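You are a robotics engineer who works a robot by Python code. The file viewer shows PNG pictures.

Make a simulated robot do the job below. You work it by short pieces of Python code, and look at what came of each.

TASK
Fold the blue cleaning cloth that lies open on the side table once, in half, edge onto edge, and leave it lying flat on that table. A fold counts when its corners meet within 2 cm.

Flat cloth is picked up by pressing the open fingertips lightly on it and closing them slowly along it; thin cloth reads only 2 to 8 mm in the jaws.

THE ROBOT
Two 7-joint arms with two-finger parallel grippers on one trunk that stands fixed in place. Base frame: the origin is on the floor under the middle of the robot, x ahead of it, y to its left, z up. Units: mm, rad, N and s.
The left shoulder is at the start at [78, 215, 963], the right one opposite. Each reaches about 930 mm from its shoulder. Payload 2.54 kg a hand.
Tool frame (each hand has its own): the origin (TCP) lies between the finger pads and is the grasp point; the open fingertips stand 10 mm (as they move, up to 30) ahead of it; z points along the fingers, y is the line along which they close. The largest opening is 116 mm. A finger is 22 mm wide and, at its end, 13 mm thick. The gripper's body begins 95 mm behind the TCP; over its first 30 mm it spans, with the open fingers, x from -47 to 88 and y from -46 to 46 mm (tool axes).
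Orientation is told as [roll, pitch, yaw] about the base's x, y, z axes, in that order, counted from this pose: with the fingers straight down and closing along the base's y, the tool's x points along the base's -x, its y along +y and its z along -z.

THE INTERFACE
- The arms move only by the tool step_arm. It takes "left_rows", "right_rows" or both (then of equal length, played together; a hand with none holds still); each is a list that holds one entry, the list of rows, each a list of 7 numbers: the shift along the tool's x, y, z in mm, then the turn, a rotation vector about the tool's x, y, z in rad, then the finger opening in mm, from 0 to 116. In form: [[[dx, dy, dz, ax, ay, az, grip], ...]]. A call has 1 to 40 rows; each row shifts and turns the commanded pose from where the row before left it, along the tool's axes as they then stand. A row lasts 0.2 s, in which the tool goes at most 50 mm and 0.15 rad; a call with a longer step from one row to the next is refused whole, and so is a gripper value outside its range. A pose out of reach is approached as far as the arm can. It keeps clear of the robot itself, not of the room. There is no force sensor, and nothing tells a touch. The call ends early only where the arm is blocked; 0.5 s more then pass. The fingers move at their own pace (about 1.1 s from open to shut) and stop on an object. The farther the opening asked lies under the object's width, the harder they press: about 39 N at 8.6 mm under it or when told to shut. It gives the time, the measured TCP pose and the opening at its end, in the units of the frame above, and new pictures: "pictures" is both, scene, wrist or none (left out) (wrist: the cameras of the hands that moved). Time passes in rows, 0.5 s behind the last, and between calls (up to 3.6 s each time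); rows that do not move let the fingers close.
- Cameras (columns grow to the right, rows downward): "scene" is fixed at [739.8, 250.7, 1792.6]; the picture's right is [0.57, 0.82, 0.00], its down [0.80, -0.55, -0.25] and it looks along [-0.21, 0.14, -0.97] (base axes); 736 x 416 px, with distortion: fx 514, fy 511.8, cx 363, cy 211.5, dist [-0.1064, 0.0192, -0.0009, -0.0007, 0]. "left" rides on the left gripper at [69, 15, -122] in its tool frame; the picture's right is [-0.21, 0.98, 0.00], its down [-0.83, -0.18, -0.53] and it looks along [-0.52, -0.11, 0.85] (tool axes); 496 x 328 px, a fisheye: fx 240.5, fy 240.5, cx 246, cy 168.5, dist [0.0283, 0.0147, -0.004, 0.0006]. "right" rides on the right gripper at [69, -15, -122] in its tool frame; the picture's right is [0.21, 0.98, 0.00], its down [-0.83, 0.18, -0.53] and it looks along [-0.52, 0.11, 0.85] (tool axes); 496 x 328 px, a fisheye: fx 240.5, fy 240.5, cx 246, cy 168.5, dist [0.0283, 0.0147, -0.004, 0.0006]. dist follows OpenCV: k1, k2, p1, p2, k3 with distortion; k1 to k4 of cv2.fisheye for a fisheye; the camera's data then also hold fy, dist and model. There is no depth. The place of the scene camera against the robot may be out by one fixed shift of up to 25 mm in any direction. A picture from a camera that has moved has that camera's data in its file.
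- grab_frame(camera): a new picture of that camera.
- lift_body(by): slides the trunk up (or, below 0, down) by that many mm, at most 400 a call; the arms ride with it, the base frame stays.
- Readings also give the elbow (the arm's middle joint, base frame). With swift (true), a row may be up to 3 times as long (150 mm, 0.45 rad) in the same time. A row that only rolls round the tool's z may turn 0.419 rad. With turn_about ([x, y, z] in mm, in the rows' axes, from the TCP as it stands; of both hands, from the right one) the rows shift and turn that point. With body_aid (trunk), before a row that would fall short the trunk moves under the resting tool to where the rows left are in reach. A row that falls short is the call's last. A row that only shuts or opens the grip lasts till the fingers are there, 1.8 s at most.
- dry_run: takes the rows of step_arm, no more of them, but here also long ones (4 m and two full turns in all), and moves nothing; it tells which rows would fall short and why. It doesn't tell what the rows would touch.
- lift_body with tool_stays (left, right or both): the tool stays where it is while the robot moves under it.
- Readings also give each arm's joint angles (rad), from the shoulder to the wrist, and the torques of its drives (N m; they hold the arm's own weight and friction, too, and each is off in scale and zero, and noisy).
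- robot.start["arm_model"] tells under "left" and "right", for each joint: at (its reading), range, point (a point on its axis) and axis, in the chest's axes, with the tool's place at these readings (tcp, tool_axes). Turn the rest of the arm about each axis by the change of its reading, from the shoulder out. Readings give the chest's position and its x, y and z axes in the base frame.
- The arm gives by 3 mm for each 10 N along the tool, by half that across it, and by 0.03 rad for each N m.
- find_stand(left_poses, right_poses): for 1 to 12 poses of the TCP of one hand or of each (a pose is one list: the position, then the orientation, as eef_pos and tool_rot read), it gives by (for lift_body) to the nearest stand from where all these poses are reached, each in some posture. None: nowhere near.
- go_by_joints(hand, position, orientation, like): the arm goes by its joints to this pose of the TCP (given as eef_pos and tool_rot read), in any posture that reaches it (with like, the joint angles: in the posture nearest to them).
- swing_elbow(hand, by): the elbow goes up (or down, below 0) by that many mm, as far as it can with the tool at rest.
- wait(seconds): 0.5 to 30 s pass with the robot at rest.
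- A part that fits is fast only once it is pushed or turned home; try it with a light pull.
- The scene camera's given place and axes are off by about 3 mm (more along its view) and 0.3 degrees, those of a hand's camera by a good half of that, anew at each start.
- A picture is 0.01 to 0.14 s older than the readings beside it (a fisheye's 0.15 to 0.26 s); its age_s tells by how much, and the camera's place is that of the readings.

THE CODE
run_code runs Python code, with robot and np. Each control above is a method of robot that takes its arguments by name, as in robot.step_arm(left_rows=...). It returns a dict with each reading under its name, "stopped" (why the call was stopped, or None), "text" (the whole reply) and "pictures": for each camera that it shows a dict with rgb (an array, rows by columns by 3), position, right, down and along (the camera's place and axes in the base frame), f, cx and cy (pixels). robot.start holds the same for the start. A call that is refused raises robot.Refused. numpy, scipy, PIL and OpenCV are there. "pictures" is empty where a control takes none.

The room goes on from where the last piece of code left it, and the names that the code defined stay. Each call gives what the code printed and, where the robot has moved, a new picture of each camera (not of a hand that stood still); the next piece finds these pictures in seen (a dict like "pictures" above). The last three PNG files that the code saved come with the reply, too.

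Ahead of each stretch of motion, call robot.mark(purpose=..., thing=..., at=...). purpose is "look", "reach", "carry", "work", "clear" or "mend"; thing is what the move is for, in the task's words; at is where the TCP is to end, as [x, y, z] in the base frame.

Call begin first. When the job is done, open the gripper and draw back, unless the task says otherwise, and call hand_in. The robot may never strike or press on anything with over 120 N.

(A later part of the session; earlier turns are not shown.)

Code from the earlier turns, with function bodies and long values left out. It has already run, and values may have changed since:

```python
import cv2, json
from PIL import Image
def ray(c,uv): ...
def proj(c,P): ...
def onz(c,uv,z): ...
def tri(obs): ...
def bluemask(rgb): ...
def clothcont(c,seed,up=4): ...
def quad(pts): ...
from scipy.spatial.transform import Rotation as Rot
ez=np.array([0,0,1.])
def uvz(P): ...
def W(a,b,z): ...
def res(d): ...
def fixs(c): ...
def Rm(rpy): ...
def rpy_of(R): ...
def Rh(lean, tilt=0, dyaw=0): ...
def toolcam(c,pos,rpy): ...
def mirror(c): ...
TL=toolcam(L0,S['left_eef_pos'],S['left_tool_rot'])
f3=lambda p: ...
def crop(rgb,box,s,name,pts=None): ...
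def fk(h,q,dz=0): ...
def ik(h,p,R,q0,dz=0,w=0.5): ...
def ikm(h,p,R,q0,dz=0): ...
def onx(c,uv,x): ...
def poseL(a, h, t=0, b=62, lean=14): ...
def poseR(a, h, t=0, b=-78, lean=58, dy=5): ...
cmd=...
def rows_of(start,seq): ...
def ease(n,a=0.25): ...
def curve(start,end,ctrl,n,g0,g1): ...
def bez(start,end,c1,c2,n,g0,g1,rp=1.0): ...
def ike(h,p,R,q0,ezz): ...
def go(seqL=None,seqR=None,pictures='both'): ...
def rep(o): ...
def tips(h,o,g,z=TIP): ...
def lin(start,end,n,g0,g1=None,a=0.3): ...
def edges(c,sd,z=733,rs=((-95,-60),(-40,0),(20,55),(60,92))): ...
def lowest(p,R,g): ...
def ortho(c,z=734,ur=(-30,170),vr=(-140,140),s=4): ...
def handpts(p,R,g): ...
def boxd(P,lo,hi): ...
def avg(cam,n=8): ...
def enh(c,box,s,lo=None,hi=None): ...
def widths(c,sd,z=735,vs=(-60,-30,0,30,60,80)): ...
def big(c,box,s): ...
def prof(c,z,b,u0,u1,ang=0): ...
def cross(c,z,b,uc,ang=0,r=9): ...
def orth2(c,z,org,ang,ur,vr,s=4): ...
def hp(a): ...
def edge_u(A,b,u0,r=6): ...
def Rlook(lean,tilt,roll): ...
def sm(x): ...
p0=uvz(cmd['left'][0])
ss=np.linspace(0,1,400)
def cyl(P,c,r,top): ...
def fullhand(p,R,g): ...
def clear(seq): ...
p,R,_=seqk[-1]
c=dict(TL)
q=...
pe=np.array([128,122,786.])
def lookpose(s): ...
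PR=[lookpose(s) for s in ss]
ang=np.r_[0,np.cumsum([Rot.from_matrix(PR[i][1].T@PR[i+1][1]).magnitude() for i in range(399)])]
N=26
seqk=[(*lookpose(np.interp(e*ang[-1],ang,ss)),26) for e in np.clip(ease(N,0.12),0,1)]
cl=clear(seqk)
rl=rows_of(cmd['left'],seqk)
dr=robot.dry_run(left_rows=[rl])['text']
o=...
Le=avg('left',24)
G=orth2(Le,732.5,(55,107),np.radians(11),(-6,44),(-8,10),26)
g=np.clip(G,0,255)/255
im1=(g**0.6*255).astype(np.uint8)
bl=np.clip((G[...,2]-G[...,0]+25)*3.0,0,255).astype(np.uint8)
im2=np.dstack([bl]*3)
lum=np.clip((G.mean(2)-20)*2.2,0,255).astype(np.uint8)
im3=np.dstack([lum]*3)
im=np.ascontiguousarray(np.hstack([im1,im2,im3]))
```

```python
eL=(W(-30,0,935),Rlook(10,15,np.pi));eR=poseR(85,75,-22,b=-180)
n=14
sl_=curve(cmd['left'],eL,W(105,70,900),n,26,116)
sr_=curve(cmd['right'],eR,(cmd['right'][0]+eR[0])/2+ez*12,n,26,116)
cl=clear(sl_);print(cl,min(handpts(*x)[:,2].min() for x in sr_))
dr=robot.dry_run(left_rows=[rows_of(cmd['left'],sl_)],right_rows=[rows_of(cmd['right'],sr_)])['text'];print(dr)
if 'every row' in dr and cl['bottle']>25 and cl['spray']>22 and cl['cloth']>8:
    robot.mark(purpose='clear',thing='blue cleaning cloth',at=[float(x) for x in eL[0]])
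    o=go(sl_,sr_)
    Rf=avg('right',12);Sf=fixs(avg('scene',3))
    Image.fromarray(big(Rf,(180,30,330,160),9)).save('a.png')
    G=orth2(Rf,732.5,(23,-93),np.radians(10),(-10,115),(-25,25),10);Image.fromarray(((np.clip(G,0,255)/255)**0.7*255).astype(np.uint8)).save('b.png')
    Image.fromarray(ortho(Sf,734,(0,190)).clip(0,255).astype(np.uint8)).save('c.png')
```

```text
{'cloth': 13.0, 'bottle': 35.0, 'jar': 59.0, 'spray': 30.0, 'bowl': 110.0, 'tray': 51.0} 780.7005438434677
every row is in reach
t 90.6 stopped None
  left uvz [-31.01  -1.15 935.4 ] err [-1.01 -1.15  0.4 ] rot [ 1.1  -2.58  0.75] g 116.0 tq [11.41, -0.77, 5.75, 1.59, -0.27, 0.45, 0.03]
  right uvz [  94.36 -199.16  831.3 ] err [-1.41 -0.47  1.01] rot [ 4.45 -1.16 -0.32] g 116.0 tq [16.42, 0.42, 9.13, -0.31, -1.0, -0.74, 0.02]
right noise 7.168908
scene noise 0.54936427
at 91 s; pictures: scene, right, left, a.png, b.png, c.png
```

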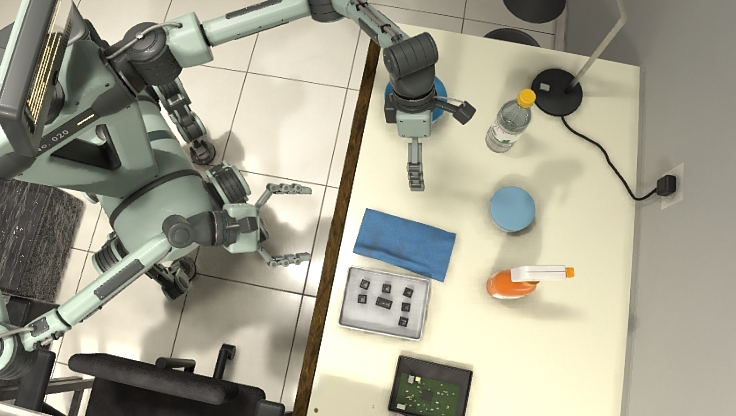

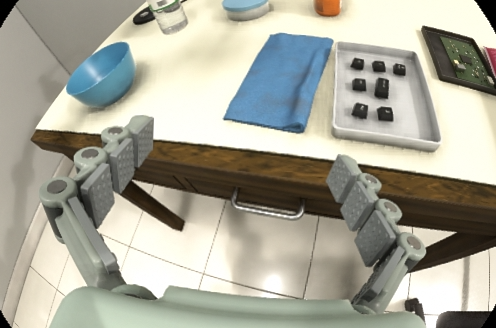

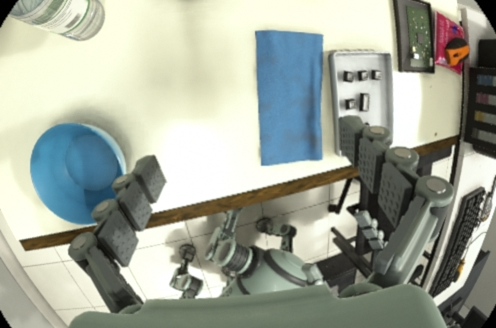

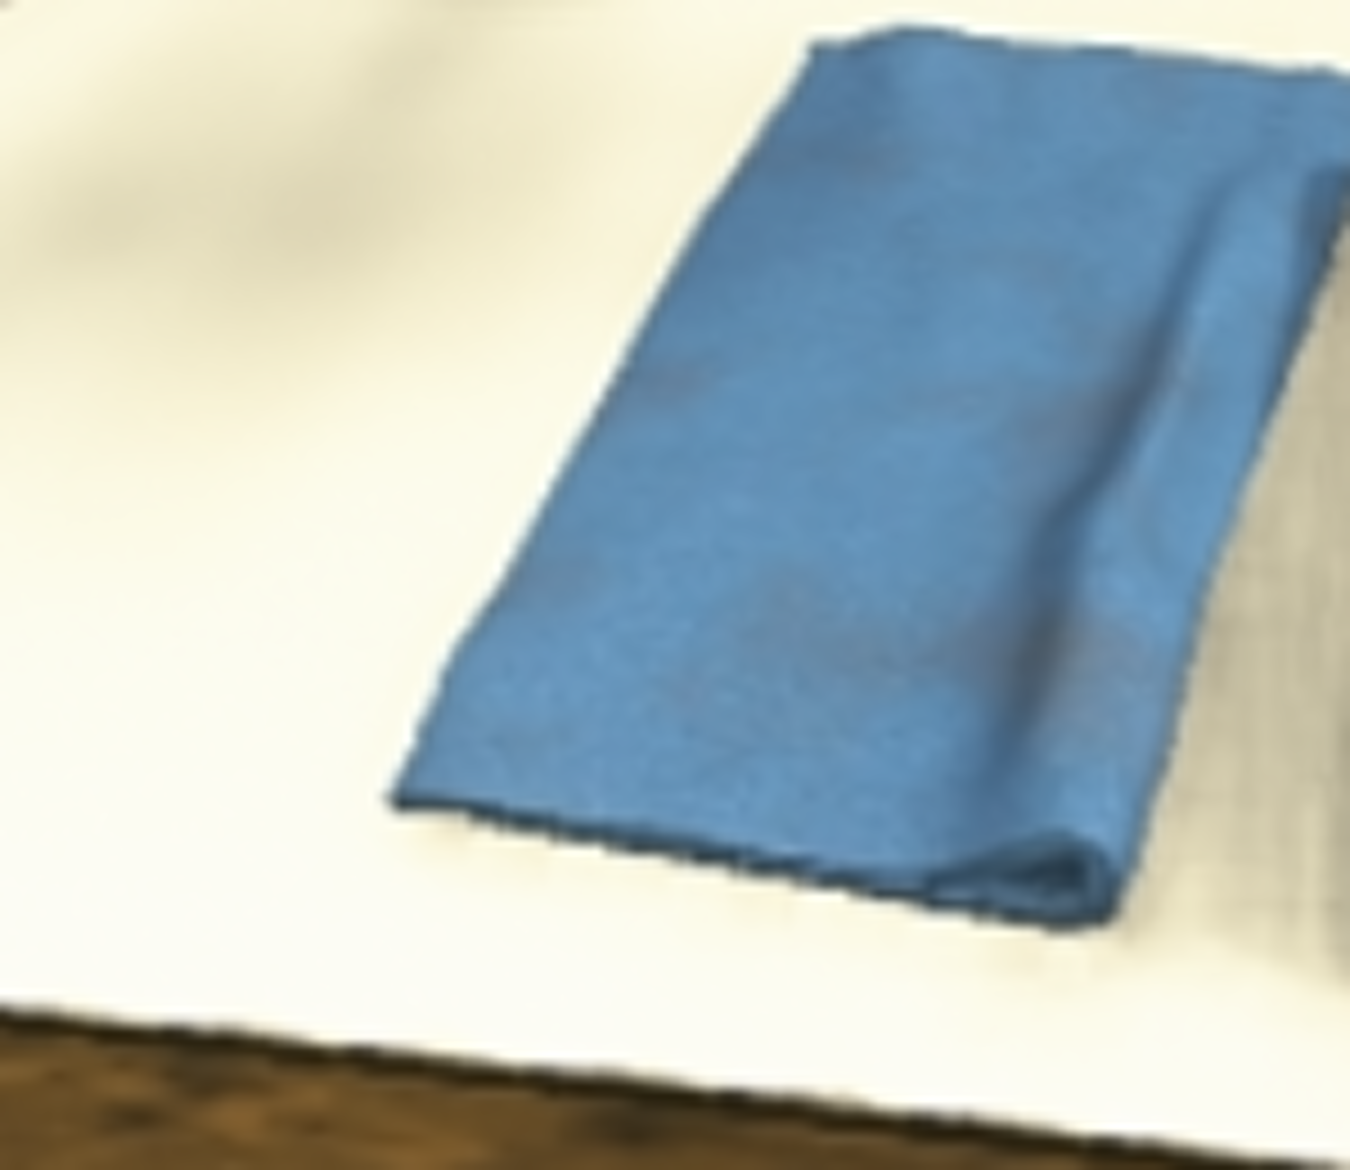

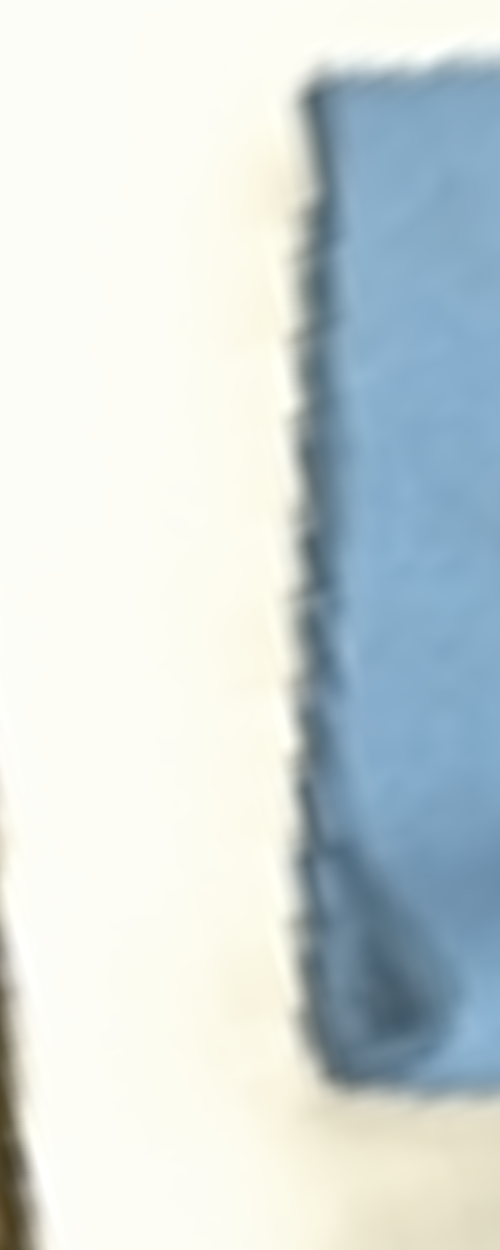

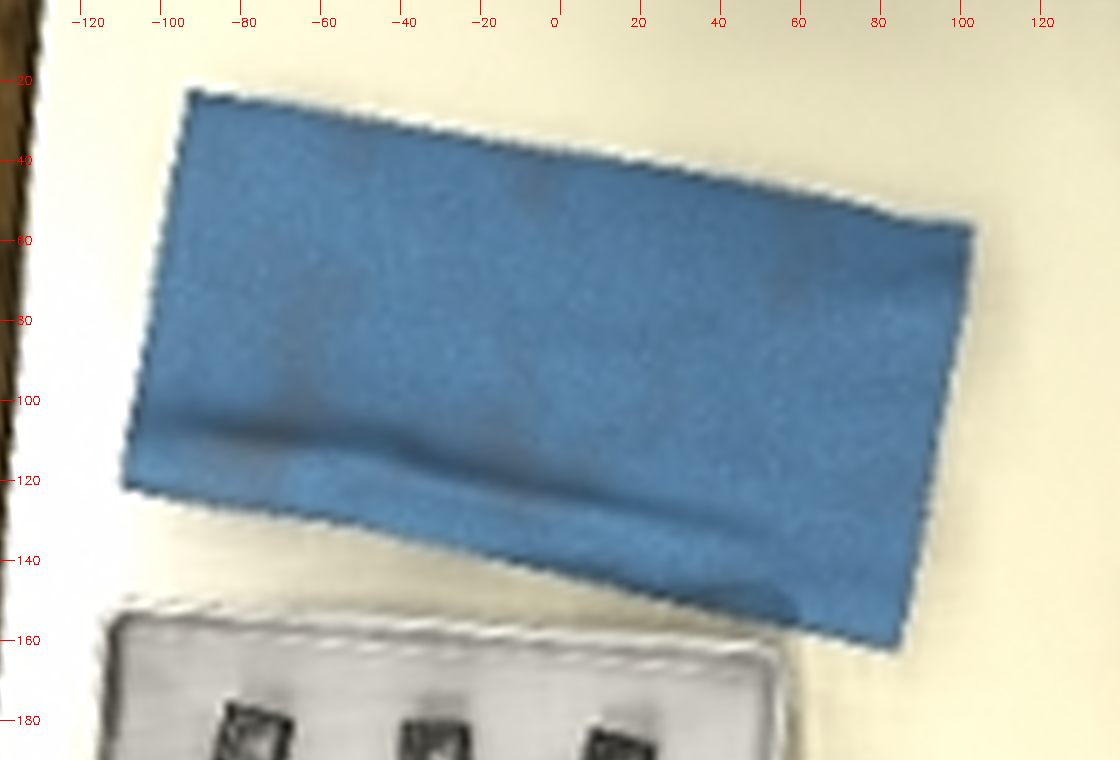

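Request:
hand_in()

```text
Handed in.
```

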